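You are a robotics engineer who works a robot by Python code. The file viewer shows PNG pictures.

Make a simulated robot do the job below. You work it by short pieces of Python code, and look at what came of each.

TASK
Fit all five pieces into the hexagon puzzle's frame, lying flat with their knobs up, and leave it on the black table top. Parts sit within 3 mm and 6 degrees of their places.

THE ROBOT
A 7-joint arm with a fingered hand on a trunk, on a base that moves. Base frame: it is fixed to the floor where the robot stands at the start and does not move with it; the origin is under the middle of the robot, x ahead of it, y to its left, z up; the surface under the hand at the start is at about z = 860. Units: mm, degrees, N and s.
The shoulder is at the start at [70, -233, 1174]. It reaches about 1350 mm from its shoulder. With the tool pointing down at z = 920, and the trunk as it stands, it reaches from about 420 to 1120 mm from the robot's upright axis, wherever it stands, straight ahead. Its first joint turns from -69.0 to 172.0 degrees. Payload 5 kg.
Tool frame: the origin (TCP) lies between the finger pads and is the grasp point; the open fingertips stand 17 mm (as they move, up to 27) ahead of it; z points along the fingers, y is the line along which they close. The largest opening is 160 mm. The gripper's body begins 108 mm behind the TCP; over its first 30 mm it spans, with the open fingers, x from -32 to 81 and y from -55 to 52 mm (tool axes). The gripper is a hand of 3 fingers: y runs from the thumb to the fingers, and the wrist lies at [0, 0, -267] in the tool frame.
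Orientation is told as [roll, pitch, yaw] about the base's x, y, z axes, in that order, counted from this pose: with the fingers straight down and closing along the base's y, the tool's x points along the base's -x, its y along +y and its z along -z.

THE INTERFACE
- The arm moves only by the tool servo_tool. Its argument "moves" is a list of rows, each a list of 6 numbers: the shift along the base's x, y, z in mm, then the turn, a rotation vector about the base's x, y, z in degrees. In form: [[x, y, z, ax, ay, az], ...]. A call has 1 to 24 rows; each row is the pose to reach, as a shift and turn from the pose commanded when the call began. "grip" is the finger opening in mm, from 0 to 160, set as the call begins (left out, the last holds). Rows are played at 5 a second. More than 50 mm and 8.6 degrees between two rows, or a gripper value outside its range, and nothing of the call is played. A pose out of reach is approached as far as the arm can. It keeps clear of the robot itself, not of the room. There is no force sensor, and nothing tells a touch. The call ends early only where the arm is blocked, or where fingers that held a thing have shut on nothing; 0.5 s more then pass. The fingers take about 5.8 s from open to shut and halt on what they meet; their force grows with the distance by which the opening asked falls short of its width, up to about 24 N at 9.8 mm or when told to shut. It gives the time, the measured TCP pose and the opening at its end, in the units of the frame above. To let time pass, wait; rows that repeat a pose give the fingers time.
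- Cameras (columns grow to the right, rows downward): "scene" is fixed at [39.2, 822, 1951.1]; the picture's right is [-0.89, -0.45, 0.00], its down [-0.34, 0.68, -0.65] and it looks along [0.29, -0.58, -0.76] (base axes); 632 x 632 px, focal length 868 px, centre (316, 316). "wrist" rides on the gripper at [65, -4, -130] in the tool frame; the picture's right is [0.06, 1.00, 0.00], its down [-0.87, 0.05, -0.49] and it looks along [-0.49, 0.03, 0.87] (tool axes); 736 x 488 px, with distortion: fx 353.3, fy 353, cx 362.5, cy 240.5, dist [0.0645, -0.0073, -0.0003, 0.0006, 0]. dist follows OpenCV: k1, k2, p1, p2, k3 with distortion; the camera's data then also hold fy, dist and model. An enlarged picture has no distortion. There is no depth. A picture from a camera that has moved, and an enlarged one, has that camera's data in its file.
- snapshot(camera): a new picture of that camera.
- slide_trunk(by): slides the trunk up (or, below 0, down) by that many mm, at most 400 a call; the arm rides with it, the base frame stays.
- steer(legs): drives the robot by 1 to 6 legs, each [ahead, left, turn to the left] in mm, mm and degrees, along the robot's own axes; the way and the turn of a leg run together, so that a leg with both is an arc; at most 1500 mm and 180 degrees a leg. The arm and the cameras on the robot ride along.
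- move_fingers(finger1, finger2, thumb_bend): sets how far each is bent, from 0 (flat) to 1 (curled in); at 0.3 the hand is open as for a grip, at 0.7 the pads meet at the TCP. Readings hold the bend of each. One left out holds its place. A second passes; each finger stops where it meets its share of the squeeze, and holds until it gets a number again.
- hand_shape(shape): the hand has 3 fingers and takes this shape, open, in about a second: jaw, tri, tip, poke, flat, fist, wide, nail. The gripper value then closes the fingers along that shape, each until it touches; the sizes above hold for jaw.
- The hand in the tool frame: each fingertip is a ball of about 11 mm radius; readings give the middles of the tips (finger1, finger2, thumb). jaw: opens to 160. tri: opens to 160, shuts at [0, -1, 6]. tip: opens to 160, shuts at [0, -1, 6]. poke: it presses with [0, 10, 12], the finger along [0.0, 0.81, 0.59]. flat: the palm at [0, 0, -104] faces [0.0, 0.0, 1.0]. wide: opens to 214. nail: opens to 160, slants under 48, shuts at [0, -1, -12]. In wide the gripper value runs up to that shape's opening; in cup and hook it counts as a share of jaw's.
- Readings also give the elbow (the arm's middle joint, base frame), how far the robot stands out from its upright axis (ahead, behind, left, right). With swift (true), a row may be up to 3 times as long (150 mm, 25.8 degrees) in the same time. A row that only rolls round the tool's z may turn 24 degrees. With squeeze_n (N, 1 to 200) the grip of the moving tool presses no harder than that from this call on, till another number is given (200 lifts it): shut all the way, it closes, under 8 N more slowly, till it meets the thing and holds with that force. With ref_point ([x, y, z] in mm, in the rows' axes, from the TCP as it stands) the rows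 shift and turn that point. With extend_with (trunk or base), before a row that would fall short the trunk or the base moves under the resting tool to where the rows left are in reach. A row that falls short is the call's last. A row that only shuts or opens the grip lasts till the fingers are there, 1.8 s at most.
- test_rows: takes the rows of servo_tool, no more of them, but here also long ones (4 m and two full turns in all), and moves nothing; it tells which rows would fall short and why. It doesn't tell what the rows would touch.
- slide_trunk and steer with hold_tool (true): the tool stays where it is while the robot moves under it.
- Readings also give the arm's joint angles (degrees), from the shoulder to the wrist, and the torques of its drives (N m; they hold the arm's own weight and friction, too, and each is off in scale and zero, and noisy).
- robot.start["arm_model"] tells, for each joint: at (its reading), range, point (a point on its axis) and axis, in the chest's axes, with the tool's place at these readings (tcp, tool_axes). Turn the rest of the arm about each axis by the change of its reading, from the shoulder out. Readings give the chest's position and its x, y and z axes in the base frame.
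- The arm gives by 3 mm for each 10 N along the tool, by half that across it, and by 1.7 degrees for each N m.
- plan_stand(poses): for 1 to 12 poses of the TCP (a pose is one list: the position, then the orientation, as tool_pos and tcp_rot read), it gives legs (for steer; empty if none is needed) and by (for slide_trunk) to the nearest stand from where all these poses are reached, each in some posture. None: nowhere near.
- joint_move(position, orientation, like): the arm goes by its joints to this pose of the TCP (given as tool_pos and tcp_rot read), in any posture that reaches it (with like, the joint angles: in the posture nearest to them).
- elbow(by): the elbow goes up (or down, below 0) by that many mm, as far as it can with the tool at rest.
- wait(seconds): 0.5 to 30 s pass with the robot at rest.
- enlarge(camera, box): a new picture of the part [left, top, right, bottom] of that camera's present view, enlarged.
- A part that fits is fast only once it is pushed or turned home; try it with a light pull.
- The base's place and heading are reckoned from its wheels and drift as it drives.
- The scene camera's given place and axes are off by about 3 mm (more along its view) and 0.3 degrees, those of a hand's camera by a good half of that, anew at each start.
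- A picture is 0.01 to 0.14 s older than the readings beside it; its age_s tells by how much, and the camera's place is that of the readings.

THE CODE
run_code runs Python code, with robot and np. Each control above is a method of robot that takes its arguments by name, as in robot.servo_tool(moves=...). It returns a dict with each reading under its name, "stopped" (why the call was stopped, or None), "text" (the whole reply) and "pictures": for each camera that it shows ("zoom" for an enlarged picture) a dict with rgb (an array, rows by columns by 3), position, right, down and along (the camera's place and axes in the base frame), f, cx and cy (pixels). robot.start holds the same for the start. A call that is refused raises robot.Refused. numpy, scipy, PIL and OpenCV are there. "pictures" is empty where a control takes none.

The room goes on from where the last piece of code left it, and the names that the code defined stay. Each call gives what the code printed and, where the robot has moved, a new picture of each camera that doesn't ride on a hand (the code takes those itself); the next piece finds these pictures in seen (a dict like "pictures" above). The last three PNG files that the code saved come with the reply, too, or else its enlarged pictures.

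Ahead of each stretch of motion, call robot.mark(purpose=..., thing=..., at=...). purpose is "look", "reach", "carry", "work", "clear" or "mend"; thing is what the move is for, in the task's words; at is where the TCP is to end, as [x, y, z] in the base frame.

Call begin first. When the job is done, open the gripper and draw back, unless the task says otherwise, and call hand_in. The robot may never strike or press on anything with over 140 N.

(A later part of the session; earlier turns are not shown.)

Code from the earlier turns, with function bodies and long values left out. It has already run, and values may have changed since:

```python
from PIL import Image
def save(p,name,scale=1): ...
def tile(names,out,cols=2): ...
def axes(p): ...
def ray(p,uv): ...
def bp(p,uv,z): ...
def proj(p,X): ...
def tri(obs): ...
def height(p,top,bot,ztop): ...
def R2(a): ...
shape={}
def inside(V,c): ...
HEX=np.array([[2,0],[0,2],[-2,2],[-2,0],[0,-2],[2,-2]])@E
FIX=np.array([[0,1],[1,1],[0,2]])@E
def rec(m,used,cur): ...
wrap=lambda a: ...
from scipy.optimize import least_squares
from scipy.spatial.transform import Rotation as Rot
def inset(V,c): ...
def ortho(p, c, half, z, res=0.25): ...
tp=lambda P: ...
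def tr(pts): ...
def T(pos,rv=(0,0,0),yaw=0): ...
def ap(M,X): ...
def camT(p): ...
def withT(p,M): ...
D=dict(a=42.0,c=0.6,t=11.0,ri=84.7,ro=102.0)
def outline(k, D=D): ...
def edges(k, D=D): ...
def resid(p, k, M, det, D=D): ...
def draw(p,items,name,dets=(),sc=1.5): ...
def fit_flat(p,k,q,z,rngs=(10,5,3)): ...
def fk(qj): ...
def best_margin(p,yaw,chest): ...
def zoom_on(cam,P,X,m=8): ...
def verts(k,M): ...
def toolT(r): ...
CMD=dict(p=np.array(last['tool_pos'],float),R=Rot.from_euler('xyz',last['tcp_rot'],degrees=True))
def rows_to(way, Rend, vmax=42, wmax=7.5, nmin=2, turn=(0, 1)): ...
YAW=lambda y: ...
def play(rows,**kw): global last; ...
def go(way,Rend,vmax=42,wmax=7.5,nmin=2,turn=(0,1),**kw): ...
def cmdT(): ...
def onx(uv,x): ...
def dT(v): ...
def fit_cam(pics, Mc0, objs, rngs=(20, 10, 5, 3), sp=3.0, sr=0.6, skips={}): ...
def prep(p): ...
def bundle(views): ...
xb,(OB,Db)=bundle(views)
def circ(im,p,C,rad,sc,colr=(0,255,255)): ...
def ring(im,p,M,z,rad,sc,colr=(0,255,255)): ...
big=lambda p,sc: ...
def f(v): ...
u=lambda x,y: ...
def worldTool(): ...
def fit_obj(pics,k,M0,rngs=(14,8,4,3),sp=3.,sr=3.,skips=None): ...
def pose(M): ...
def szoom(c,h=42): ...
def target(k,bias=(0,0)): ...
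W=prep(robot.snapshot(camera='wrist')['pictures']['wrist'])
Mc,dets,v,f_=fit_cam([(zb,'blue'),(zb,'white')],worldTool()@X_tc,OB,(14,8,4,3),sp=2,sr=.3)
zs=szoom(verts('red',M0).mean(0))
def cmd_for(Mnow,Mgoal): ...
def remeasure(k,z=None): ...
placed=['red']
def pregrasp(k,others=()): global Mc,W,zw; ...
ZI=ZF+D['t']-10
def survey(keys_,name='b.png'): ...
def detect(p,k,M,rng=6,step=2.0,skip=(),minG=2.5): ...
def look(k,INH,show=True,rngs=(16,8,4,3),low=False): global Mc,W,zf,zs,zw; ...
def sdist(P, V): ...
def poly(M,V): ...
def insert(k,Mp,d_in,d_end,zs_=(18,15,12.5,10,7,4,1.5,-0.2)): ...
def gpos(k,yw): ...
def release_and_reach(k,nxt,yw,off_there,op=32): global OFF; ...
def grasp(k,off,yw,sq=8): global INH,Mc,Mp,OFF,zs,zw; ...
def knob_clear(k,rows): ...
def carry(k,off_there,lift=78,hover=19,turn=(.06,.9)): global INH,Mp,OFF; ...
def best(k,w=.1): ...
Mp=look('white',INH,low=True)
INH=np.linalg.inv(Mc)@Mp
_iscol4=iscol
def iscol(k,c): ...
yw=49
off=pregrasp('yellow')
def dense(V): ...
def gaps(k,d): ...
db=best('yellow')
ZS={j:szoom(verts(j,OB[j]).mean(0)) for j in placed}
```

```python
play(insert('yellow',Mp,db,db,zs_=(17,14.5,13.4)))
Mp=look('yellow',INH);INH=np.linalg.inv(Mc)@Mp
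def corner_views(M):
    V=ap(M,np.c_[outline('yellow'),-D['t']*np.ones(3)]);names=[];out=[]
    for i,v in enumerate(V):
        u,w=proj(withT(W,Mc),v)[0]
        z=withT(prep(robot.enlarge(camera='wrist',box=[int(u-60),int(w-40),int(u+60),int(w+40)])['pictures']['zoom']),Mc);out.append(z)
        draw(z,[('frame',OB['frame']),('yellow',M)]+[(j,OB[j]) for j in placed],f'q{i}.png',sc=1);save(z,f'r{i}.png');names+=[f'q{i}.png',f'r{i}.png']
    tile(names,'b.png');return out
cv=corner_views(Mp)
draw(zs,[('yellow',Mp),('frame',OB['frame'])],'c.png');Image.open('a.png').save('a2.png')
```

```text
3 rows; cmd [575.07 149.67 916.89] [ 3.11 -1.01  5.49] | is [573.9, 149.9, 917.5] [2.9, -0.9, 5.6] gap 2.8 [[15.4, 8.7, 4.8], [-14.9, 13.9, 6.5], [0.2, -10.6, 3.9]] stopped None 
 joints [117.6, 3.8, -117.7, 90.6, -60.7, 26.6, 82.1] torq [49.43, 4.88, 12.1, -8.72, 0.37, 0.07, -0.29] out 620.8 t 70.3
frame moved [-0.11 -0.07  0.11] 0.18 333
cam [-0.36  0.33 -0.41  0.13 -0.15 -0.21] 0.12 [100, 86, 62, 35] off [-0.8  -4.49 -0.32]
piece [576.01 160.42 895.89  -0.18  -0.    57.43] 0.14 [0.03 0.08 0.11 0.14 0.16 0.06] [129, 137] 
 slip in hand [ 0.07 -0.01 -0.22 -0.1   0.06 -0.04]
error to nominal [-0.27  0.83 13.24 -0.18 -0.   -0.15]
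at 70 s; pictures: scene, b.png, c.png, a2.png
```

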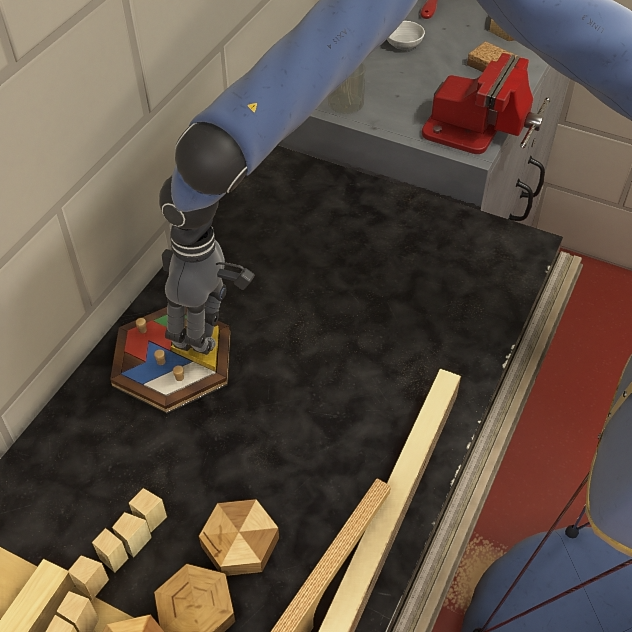

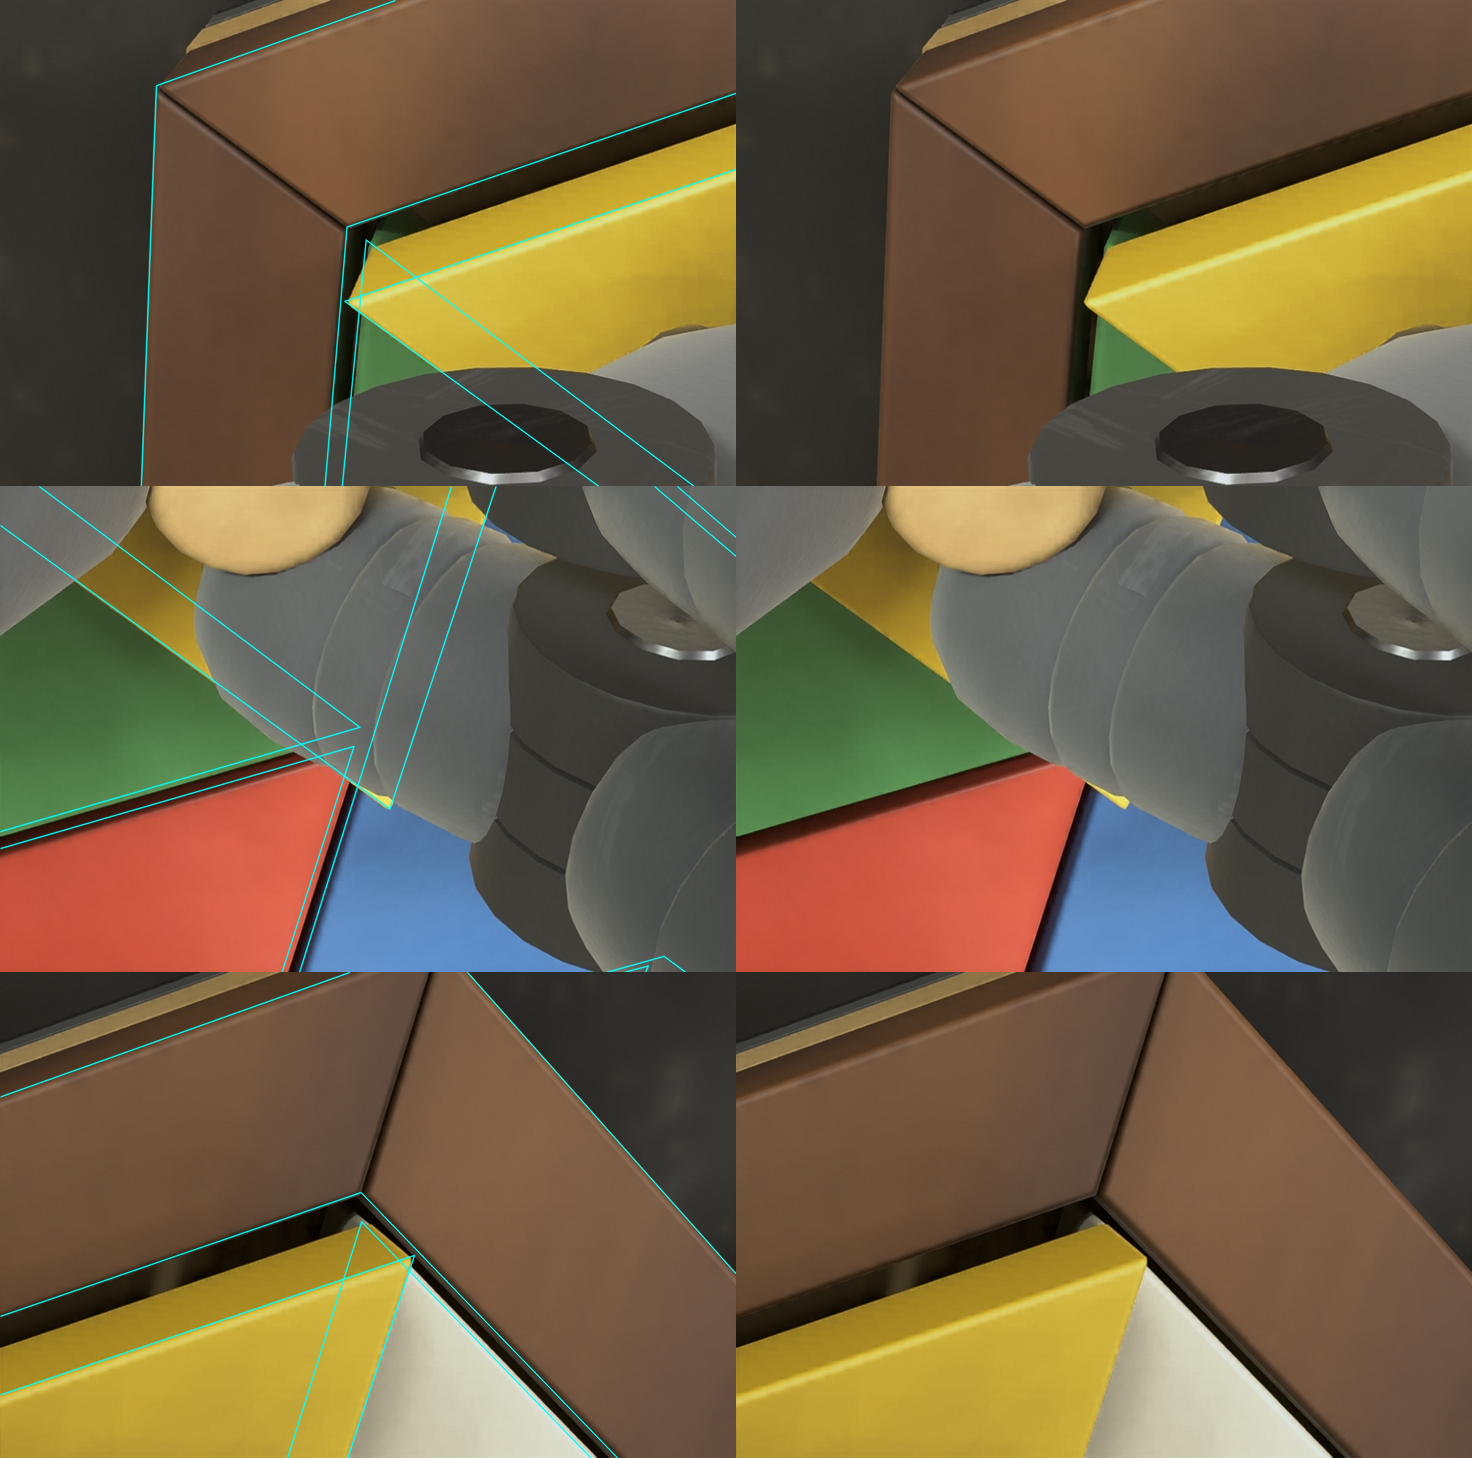

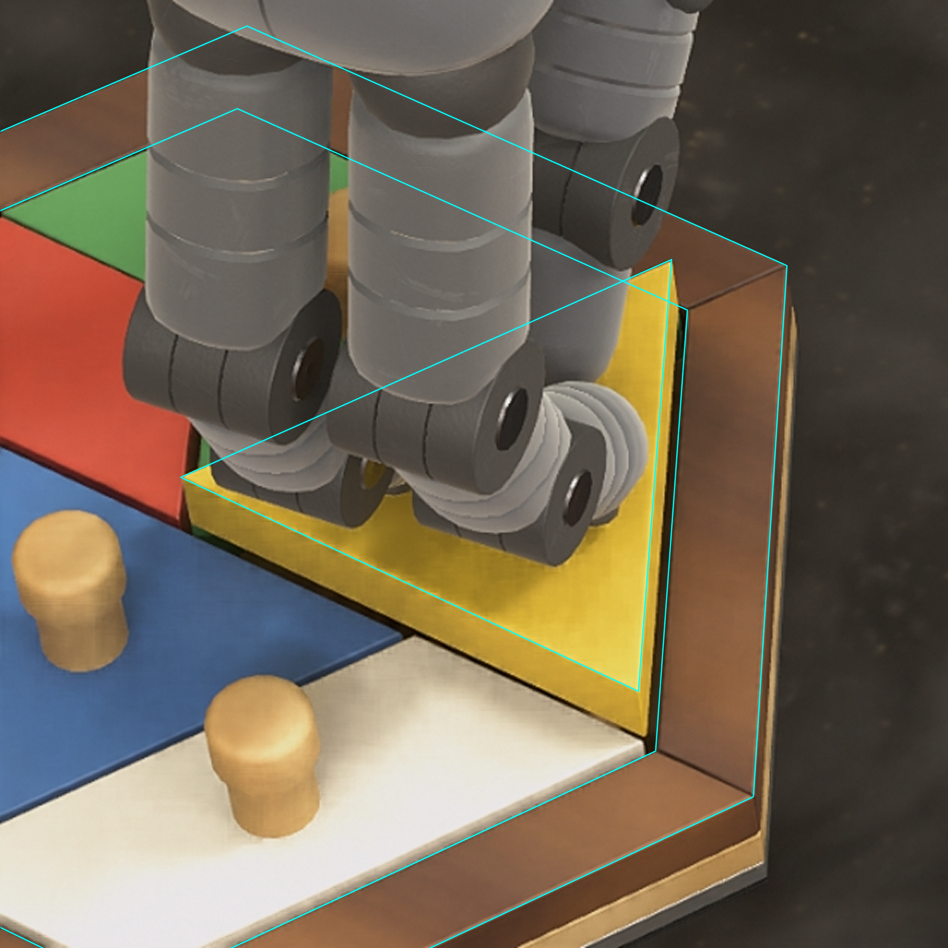

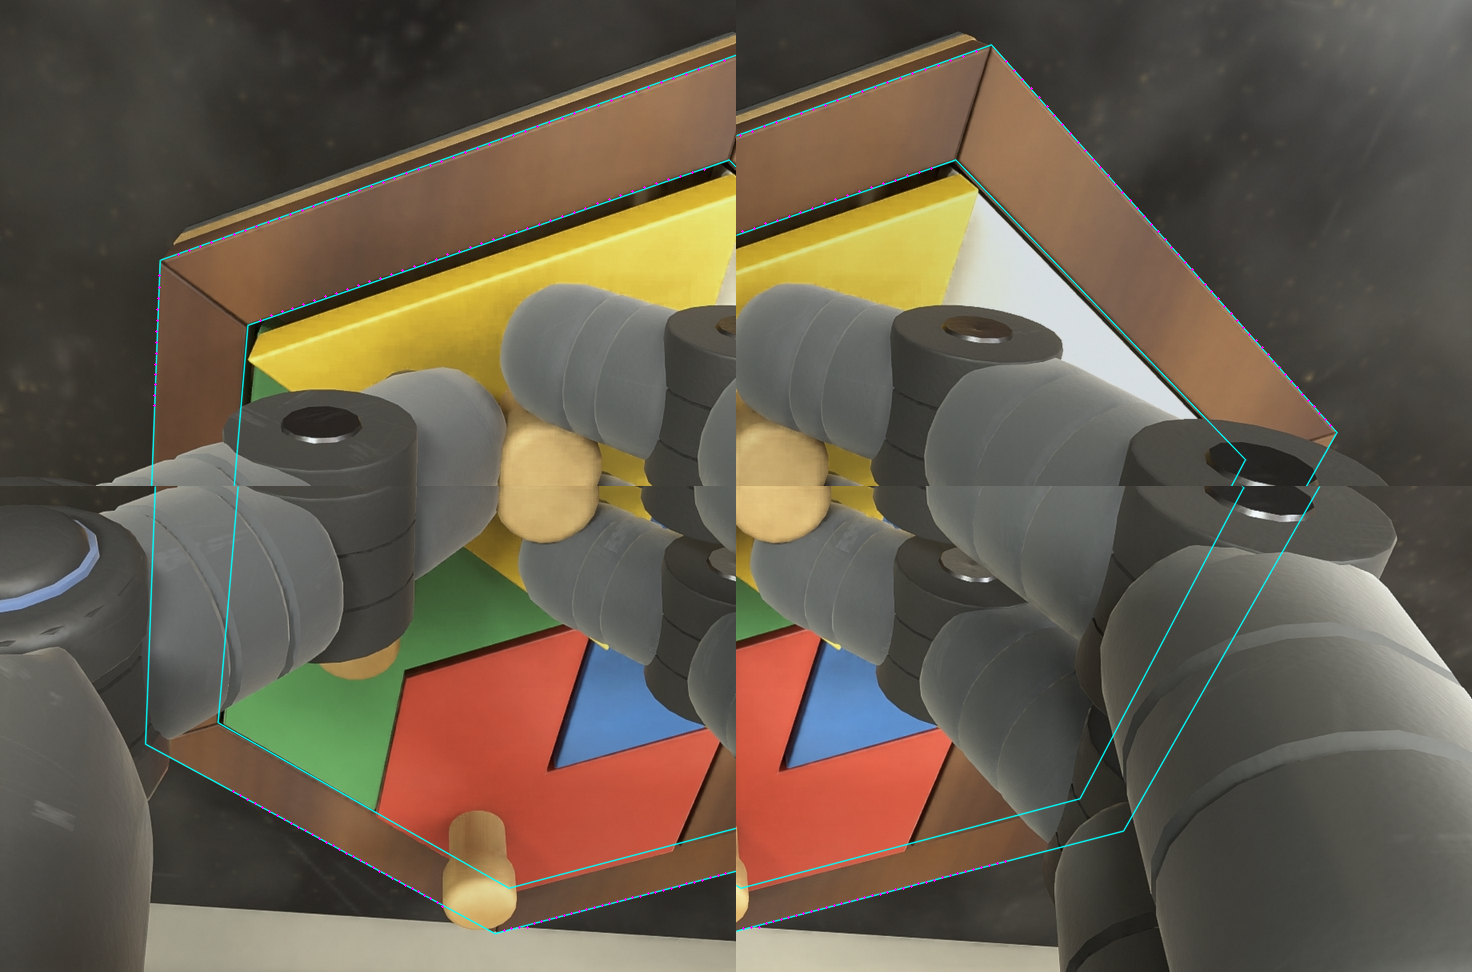

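```python
boxes=[[150,300,360,440],[300,260,510,400],[420,80,630,220],[130,140,340,280]]
WZs=[]
for b in boxes:
    z=withT(prep(robot.enlarge(camera='wrist',box=b)['pictures']['zoom']),Mc);z['mask']=True;WZs.append(z)
x=np.r_[ZI+.5,np.concatenate([pose(OB[j])[[0,1,5]]+[-.3,.3,0] for j in placed])]
Mj=lambda x,i:T([x[1+3*i],x[2+3*i],x[0]],yaw=x[3+3*i])
for rg in(6,4,3):
    obs=[(p,j,i,detect(p,j,Mj(x,i),rg,step=1.5,skip=tuple(range(len(shape[j]),20)))) for i,j in enumerate(placed) for p in WZs+[ZS[j]]]
    s=least_squares(lambda x:np.concatenate([resid(p,j,Mj(x,i),d) for p,j,i,d in obs]),x,loss='soft_l1',f_scale=.15);x=s.x
print('top height over assumed',x[0]-ZI,s.fun.std(),[len(o[3]) for o in obs])
for i,j in enumerate(placed):
    OB[j]=Mj(x,i);print(j,pose(OB[j])-pose(OB['frame']@target(j)))
ZI=x[0]
db=best('yellow');print('now',gaps('yellow',[-.27,.83,-.15]))
for n_,p in enumerate(WZs): draw(p,[(j,OB[j]) for j in placed],f'q{n_}.png',[o[3] for o in obs if o[0] is p],1)
tile([f'q{i}.png' for i in range(4)],'a.png')
```

```text
top height over assumed 0.6136344043619602 0.07870769799041366 [13, 71, 0, 0, 108, 38, 46, 0, 0, 153, 0, 16, 0, 0, 151, 0, 0, 34, 0, 141]
red [ 0.5  -0.13  0.61  0.    0.   -0.43]
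green [-1.04  0.9   0.61  0.    0.   -0.43]
blue [0.84 0.8  0.61 0.   0.   0.07]
white [ 0.13  0.08  0.61  0.    0.   -0.02]
yellow best [-0.84  0.61 -0.11] {'rail': 0.441, 'fix': 43.778, 'red': 3.15, 'green': 0.441, 'blue': 1.21, 'white': 0.441}
now {'rail': 0.805, 'fix': 43.29, 'red': 2.597, 'green': 0.111, 'blue': 0.967, 'white': 0.167}
at 70 s; pictures: q2.png, q3.png, a.png
```

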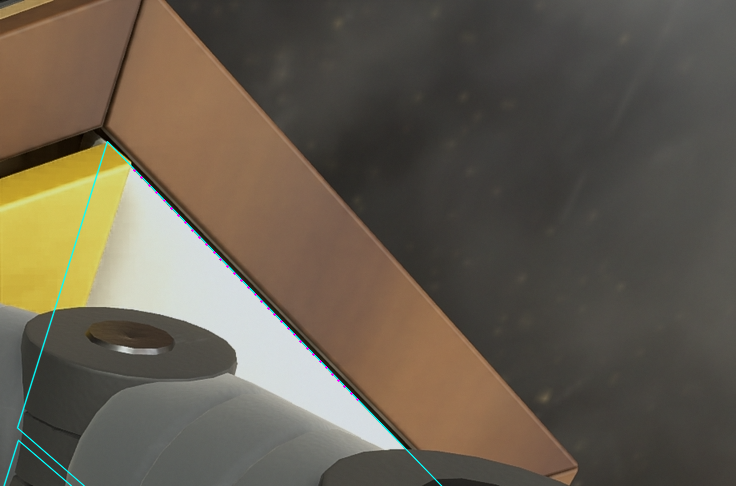

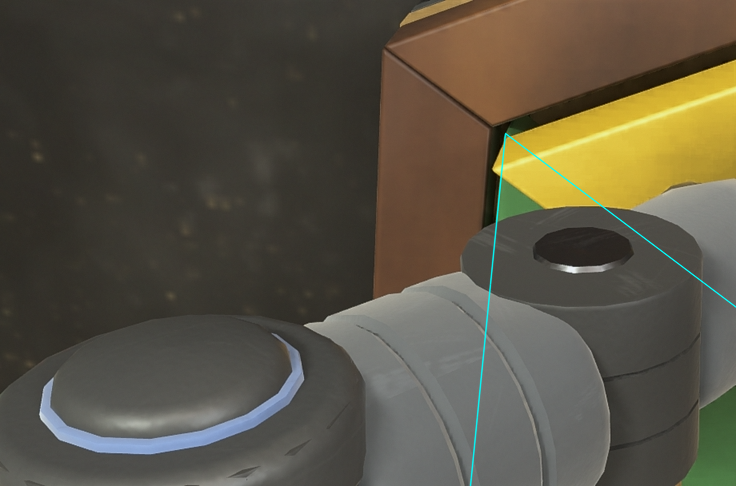

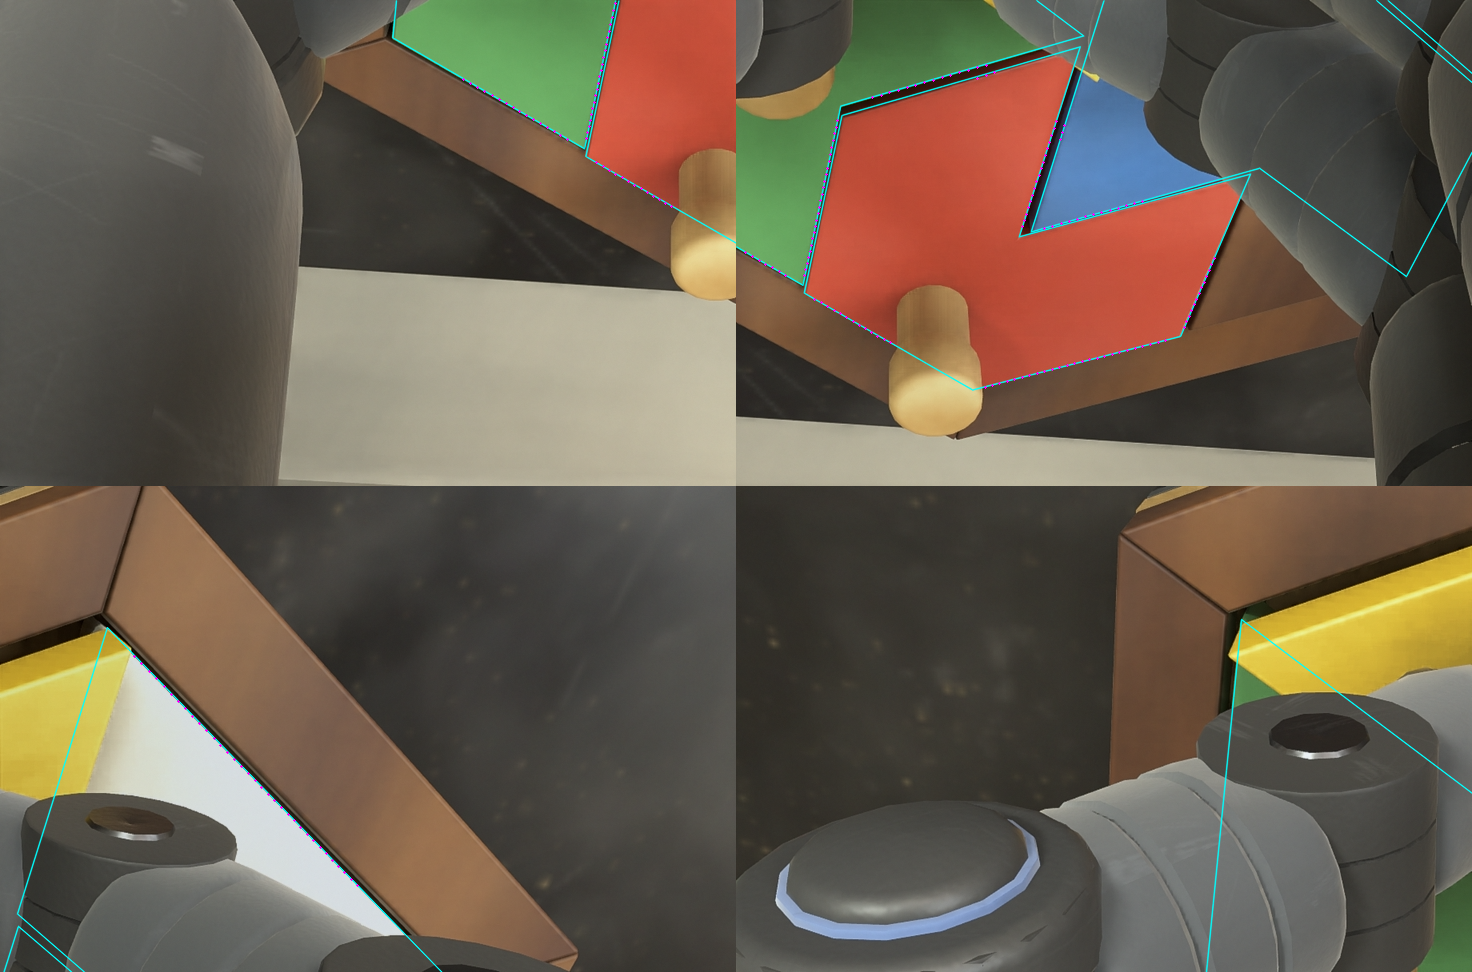

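```python
rows=insert('yellow',Mp,db,db,zs_=(13.0,12.3,10.8,8.6));print(np.array(rows))
play(rows)
Mp=look('yellow',INH,low=True);INH2=np.linalg.inv(Mc)@Mp
```

```text
[[-0.56 -0.28 -0.26  0.18  0.01  0.04]
 [-0.56 -0.28 -0.96  0.18  0.01  0.04]
 [-0.56 -0.28 -2.46  0.18  0.01  0.04]
 [-0.56 -0.28 -4.66  0.18  0.01  0.04]]
4 rows; cmd [574.51 149.38 912.23] [ 3.29 -1.02  5.53] | is [573.1, 151.2, 913.5] [3.0, -0.9, 5.6] gap 2.8 [[15.4, 8.7, 4.8], [-14.9, 13.9, 6.5], [0.2, -10.6, 3.9]] stopped None 
 joints [117.4, 3.9, -117.8, 90.6, -60.7, 26.3, 82.2] torq [48.42, 3.61, 12.75, -7.85, 1.09, -0.14, -0.32] out 619.8 t 71.4
frame moved [-0.02  0.01  0.15] 0.19 324
cam [-0.2   0.32 -1.4  -0.02 -0.33 -0.19] 0.04 [59, 69, 63, 33] off [-0.69 -4.11 -1.32]
piece [575.13 160.65 893.2    4.73   0.68  57.03] 0.18 [0.06 0.09 0.13 0.16 0.3  0.1 ] [74, 59] 
 slip in hand [ 0.6   0.71  0.96  3.34 -3.63 -0.2 ]
error to nominal [-1.15  1.07 10.55  4.73  0.71 -0.52]
at 71 s; pictures: scene, a.png, b.png, c.png
```

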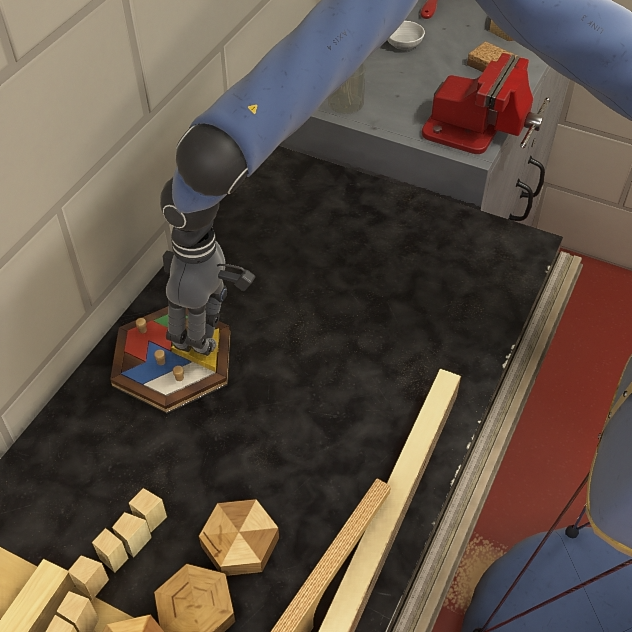

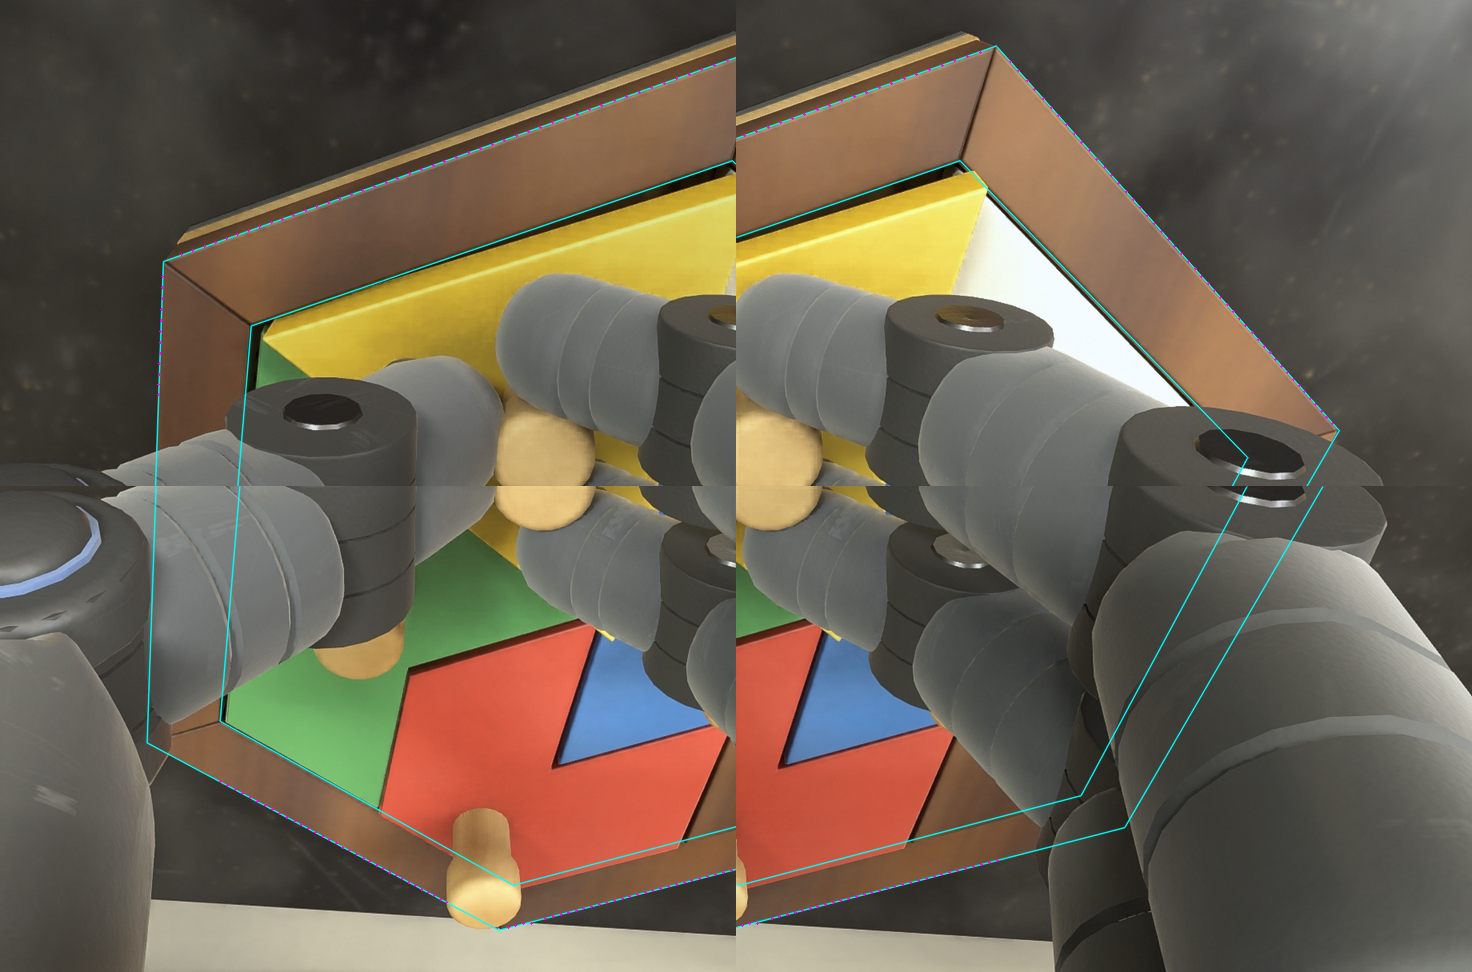

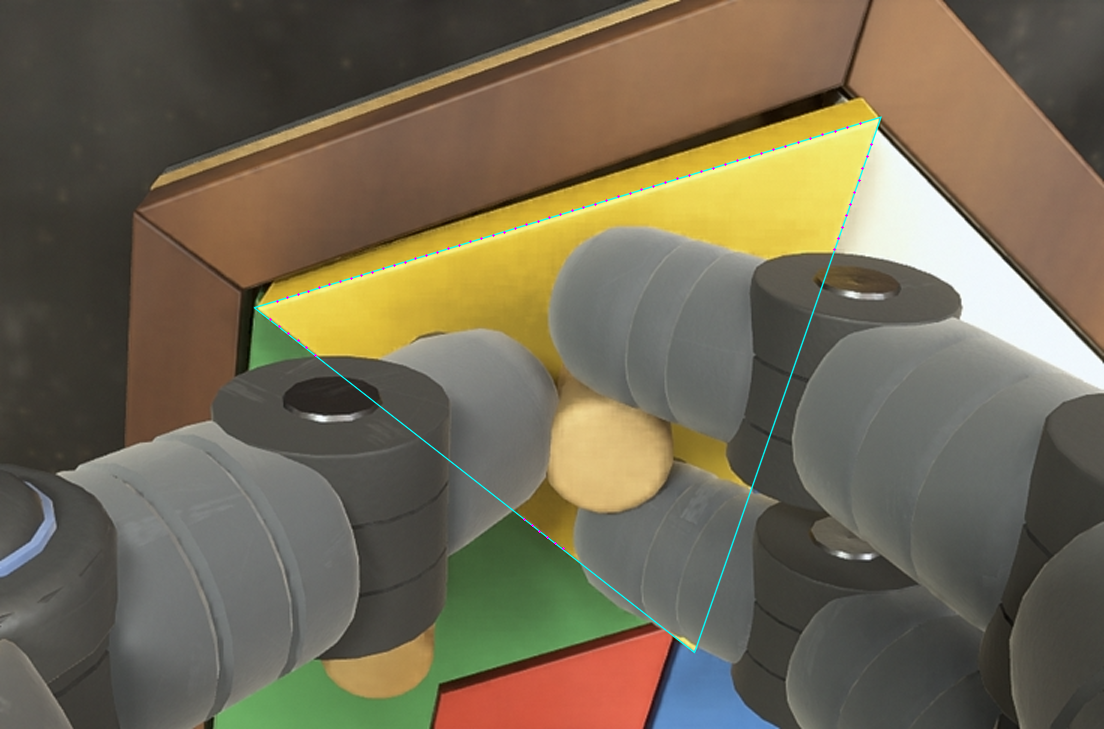

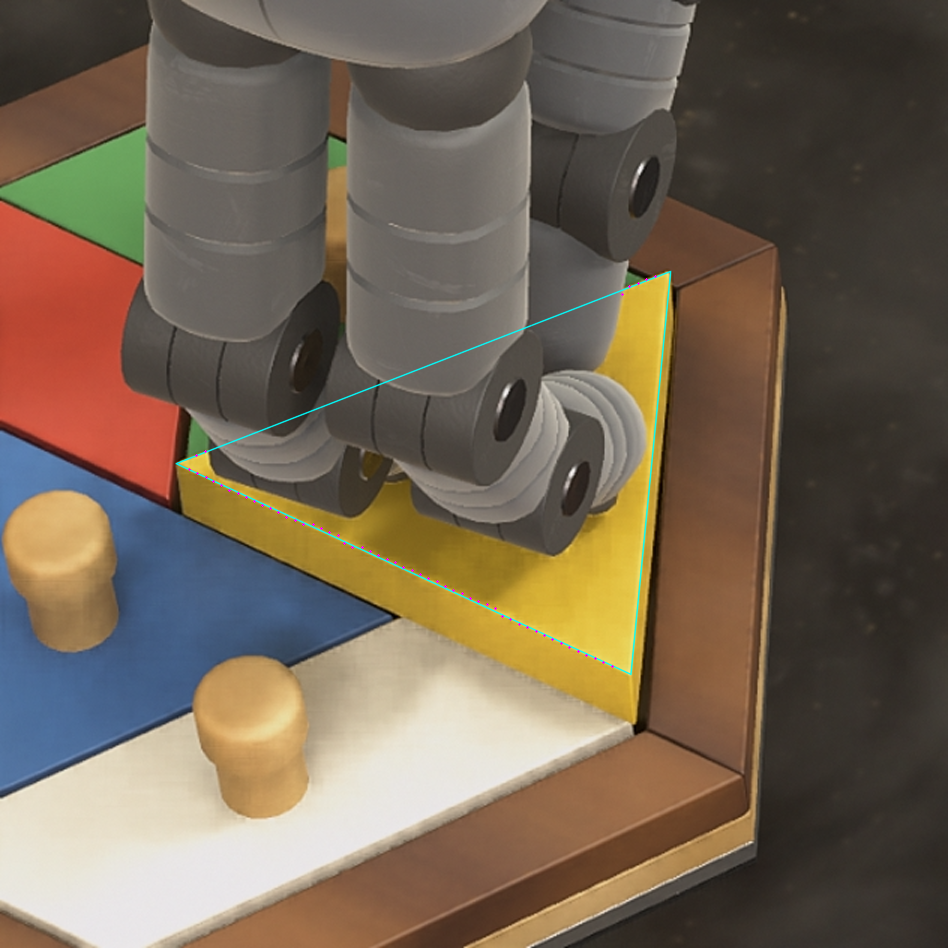

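```python
def edge_report(M):
    B=ap(M,np.c_[outline('yellow'),-12*np.ones(3)]);print('bottom corners over piece tops',B[:,2]-ZI)
    V=B[:,:2];print('rail',-sdist(V,poly(OB['frame'],HEX/2*D['ri'])),{j:round(float(min(sdist(dense(V),poly(OB[j],outline(j))).min(),sdist(dense(poly(OB[j],outline(j))),V).min())),2) for j in placed})
edge_report(Mp)
robot.mark(purpose='mend',thing='yellow piece',at=(CMD['p']+[.6,-1.5,1.4]).round(1).tolist())
play([[0,-.1,1.4,0,0,0],[.3,-.8,1.6,0,0,.1],[.6,-1.5,1.5,0,0,.2]])
Mp=look('yellow',INH2,low=True);INH2=np.linalg.inv(Mc)@Mp
def refit_placed():
    WZs=[]
    for b in boxes:
        z=withT(prep(robot.enlarge(camera='wrist',box=b)['pictures']['zoom']),Mc);z['mask']=True;WZs.append(z)
    for j in placed:
        pics=WZs+[szoom(verts(j,OB[j]).mean(0))];q0=pose(OB[j])[[0,1,5]];q=q0.copy();M=lambda q:T([q[0],q[1],ZI],yaw=q[2])
        for rg in(8,5,3):
            ds=[detect(p,j,M(q),rg,step=1.5,skip=tuple(range(len(shape[j]),20))) for p in pics]
            q=least_squares(lambda q:np.concatenate([resid(p,j,M(q),d) for p,d in zip(pics,ds)]+[(q-q0)*.1]),q,loss='soft_l1',f_scale=.15).x
        OB[j]=M(q);print(j,'moved',q-q0,sum(len(d) for d in ds))
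refit_placed();edge_report(Mp)
```

```text
bottom corners over piece tops [-5.91 -0.74  0.59]
rail [ 0.46 70.97 -0.65] {'red': 3.7, 'green': 1.75, 'blue': -0.12, 'white': -1.16}
3 rows; cmd [575.11 147.88 913.73] [ 3.29 -1.02  5.73] | is [574.2, 149.4, 915.1] [2.9, -1.0, 5.8] gap 2.8 [[15.4, 8.7, 4.8], [-14.9, 13.9, 6.5], [0.2, -10.6, 3.9]] stopped None 
 joints [117.4, 4.0, -117.7, 90.6, -60.7, 26.3, 82.0] torq [49.85, 5.04, 12.23, -8.93, 0.19, 0.1, -0.21] out 620.8 t 72.3
frame moved [-0.07 -0.03  0.14] 0.17 315
cam [ 0.87  0.24 -0.48 -0.01 -0.4  -0.05] 0.05 [59, 69, 62, 32] off [-0.93 -5.11 -0.54]
piece [576.04 160.15 893.52   3.97   0.67  57.94] 0.16 [0.06 0.1  0.12 0.16 0.28 0.11] [74, 58] 
 slip in hand [ 0.   -0.1  -0.39 -0.45  0.63  0.86]
error to nominal [-0.24  0.56 10.87  3.97  0.65  0.39]
red moved [ 0.02 -0.02  0.03] 194
green moved [-0.04 -0.05 -0.01] 113
blue moved [-0.21 -0.01 -0.4 ] 161
white moved [0.04 0.13 0.08] 143
bottom corners over piece tops [-4.98 -0.66  0.5 ]
rail [ 1.6  71.44  0.46] {'red': 3.21, 'green': 0.18, 'blue': 0.21, 'white': -0.11}
at 72 s; pictures: scene, a.png, b.png, c.png
```

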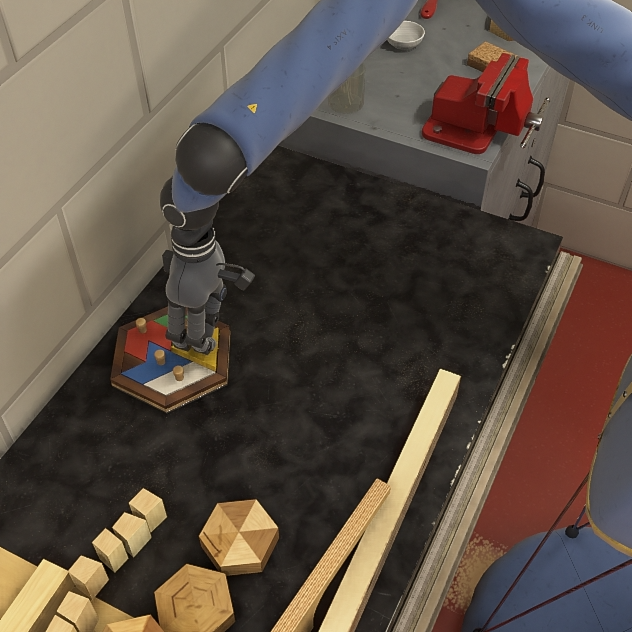

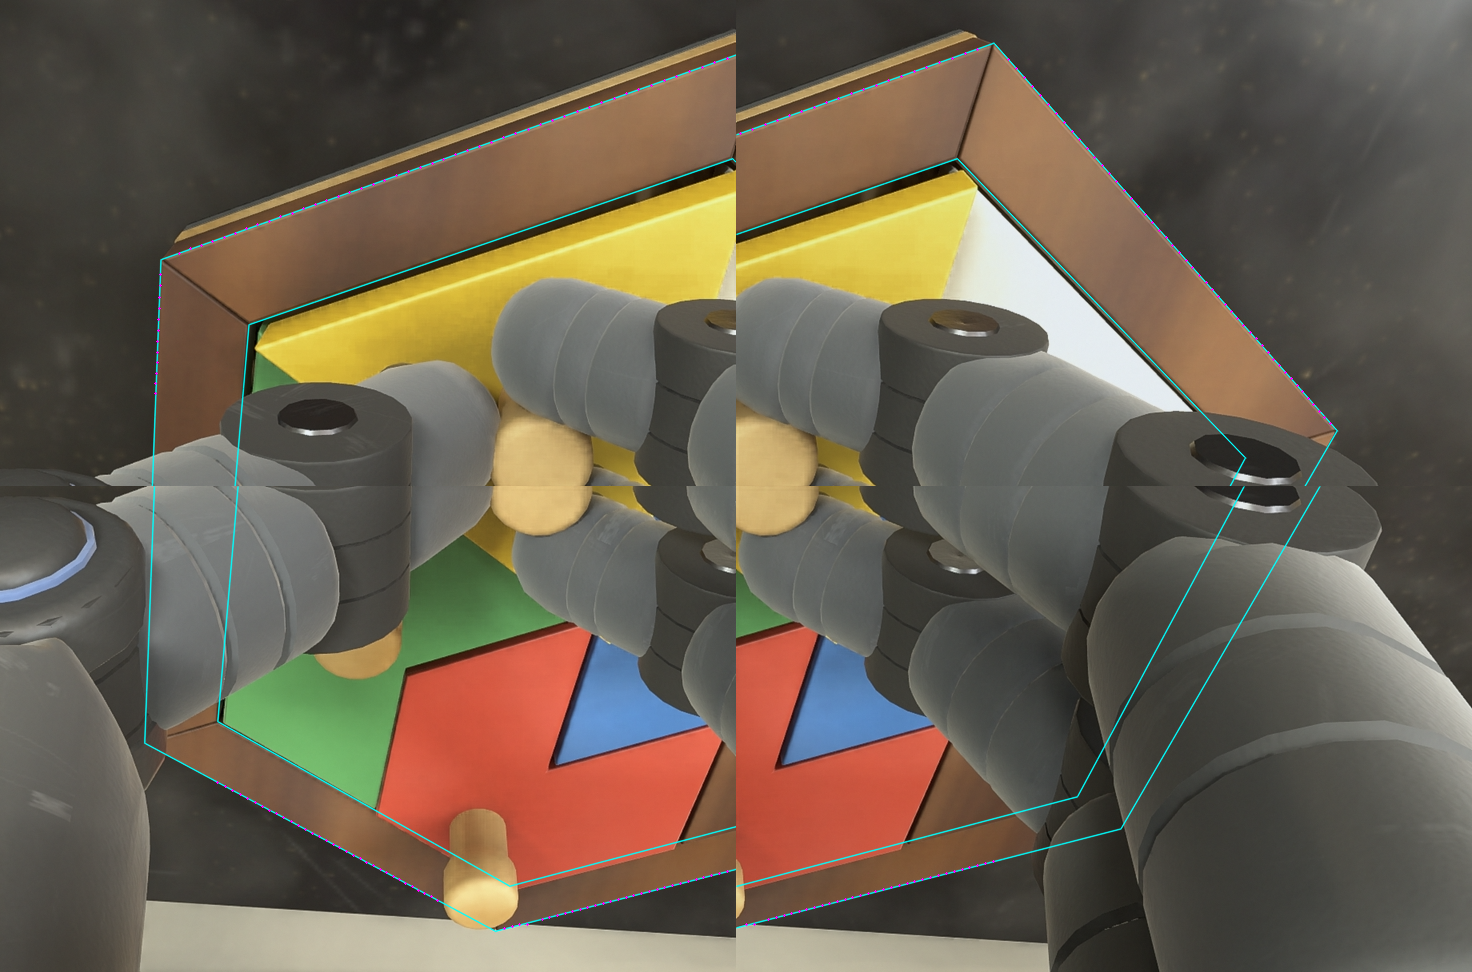

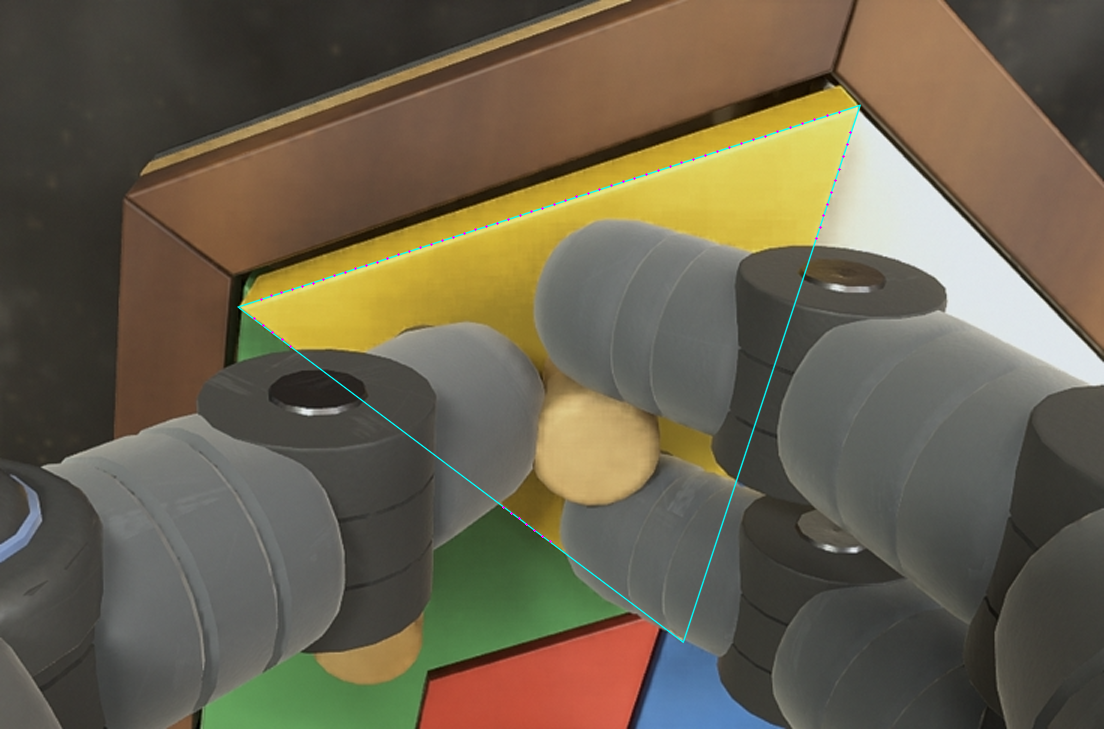

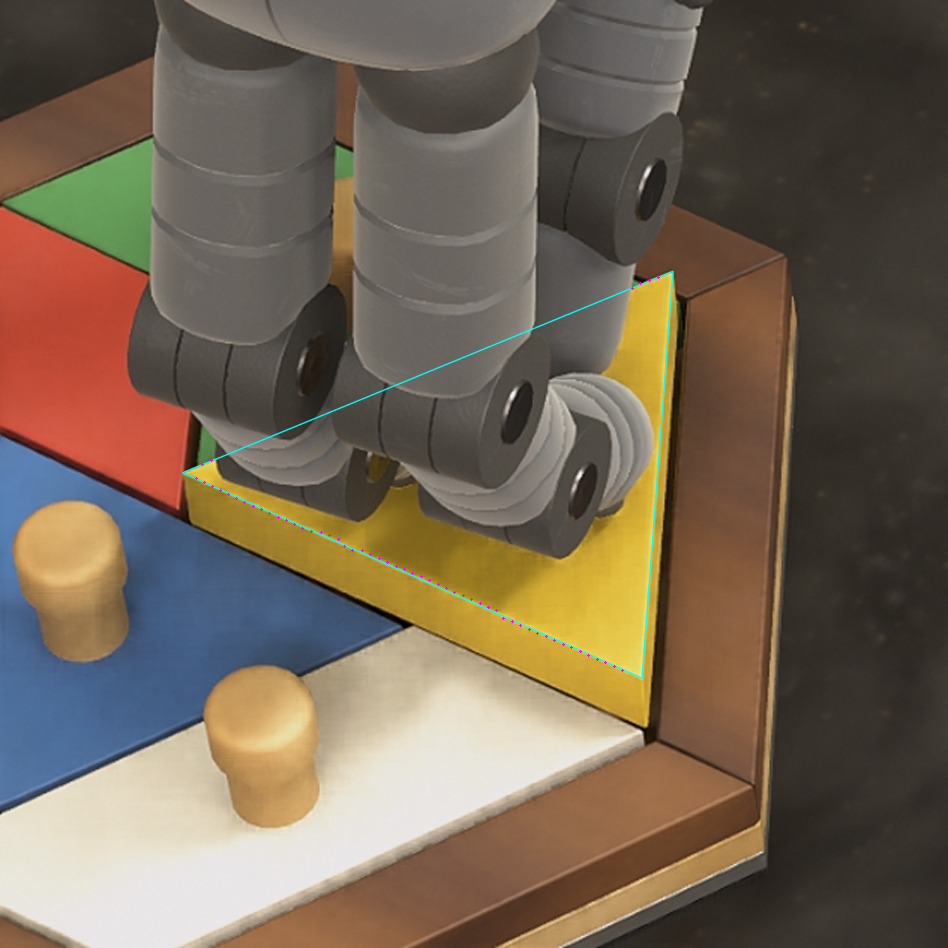

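```python
tgt=OB['frame']@target('yellow');Bc=T([0,0,-12])
B0=Mp@Bc;B1=T([.05,0,0])@tgt@T([0,0,0],yaw=-.1)@Bc
rv=Rot.from_matrix(B1[:3,:3]@B0[:3,:3].T).as_rotvec();rows=[]
for wxy,wr,dz in[(.55,0,0),(1,.1,0),(1,.5,-.7),(1,.9,-2.2),(1,1,-4.2)]:
    M=np.eye(4);M[:3,:3]=Rot.from_rotvec(rv*wr).as_matrix()@B0[:3,:3];M[:2,3]=B0[:2,3]+wxy*(B1[:2,3]-B0[:2,3]);M[2,3]=B0[2,3]+dz
    p_,R_=cmd_for(Mp,M@np.linalg.inv(Bc));rows.append(np.r_[p_-CMD['p'],np.degrees((R_*CMD['R'].inv()).as_rotvec())].round(3).tolist())
print(np.array(rows))
robot.mark(purpose='carry',thing='yellow piece',at=(p_-[0,0,6]).round(1).tolist())
play(rows)
Mp=look('yellow',INH2,low=True);INH2=np.linalg.inv(Mc)@Mp
refit_placed();edge_report(Mp)
```

```text
[[ 0.24 -0.76  0.    0.    0.   -0.  ]
 [ 0.39 -1.17  0.05 -0.4  -0.07 -0.05]
 [ 0.22 -0.27 -0.45 -1.99 -0.33 -0.24]
 [ 0.05  0.63 -1.78 -3.58 -0.58 -0.44]
 [ 0.01  0.86 -3.74 -3.97 -0.65 -0.49]]
5 rows; cmd [575.11 148.74 909.99] [-0.73 -1.28  5.32] | is [572.8, 150.3, 910.1] [-0.7, -1.2, 5.3] gap 2.6 [[15.4, 8.7, 4.8], [-14.9, 13.9, 6.5], [0.2, -10.6, 3.9]] stopped None 
 joints [117.8, 1.3, -118.8, 89.2, -63.0, 26.7, 82.3] torq [49.19, 6.51, 11.97, -8.38, 0.12, 0.02, -0.23] out 618.8 t 73.8
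frame moved [0.1  0.02 0.17] 0.24 329
cam [ 0.08 -0.07  0.31 -0.02 -0.1   0.12] 0.04 [60, 66, 63, 27] off [-1.07 -5.16  0.27]
piece [576.65 159.28 888.31  -1.91  -0.49  57.62] 0.08 [0.07 0.1  0.14 0.18 0.37 0.12] [75, 46] 
 slip in hand [-0.28 -0.4  -0.25 -1.66  1.61  0.17]
error to nominal [ 0.37 -0.31  5.66 -1.91 -0.49  0.06]
red moved [-0.03 -0.01 -0.01] 185
green moved [ 1.14 -0.95  0.88] 112
blue moved [-0.01  0.06 -0.07] 158
white moved [-0.09 -0.02 -0.11] 138
bottom corners over piece tops [-5.39 -7.33 -8.14]
rail [ 0.82 72.11  1.02] {'red': 2.08, 'green': 0.04, 'blue': 2.53, 'white': 1.89}
at 74 s; pictures: scene, a.png, b.png, c.png
```

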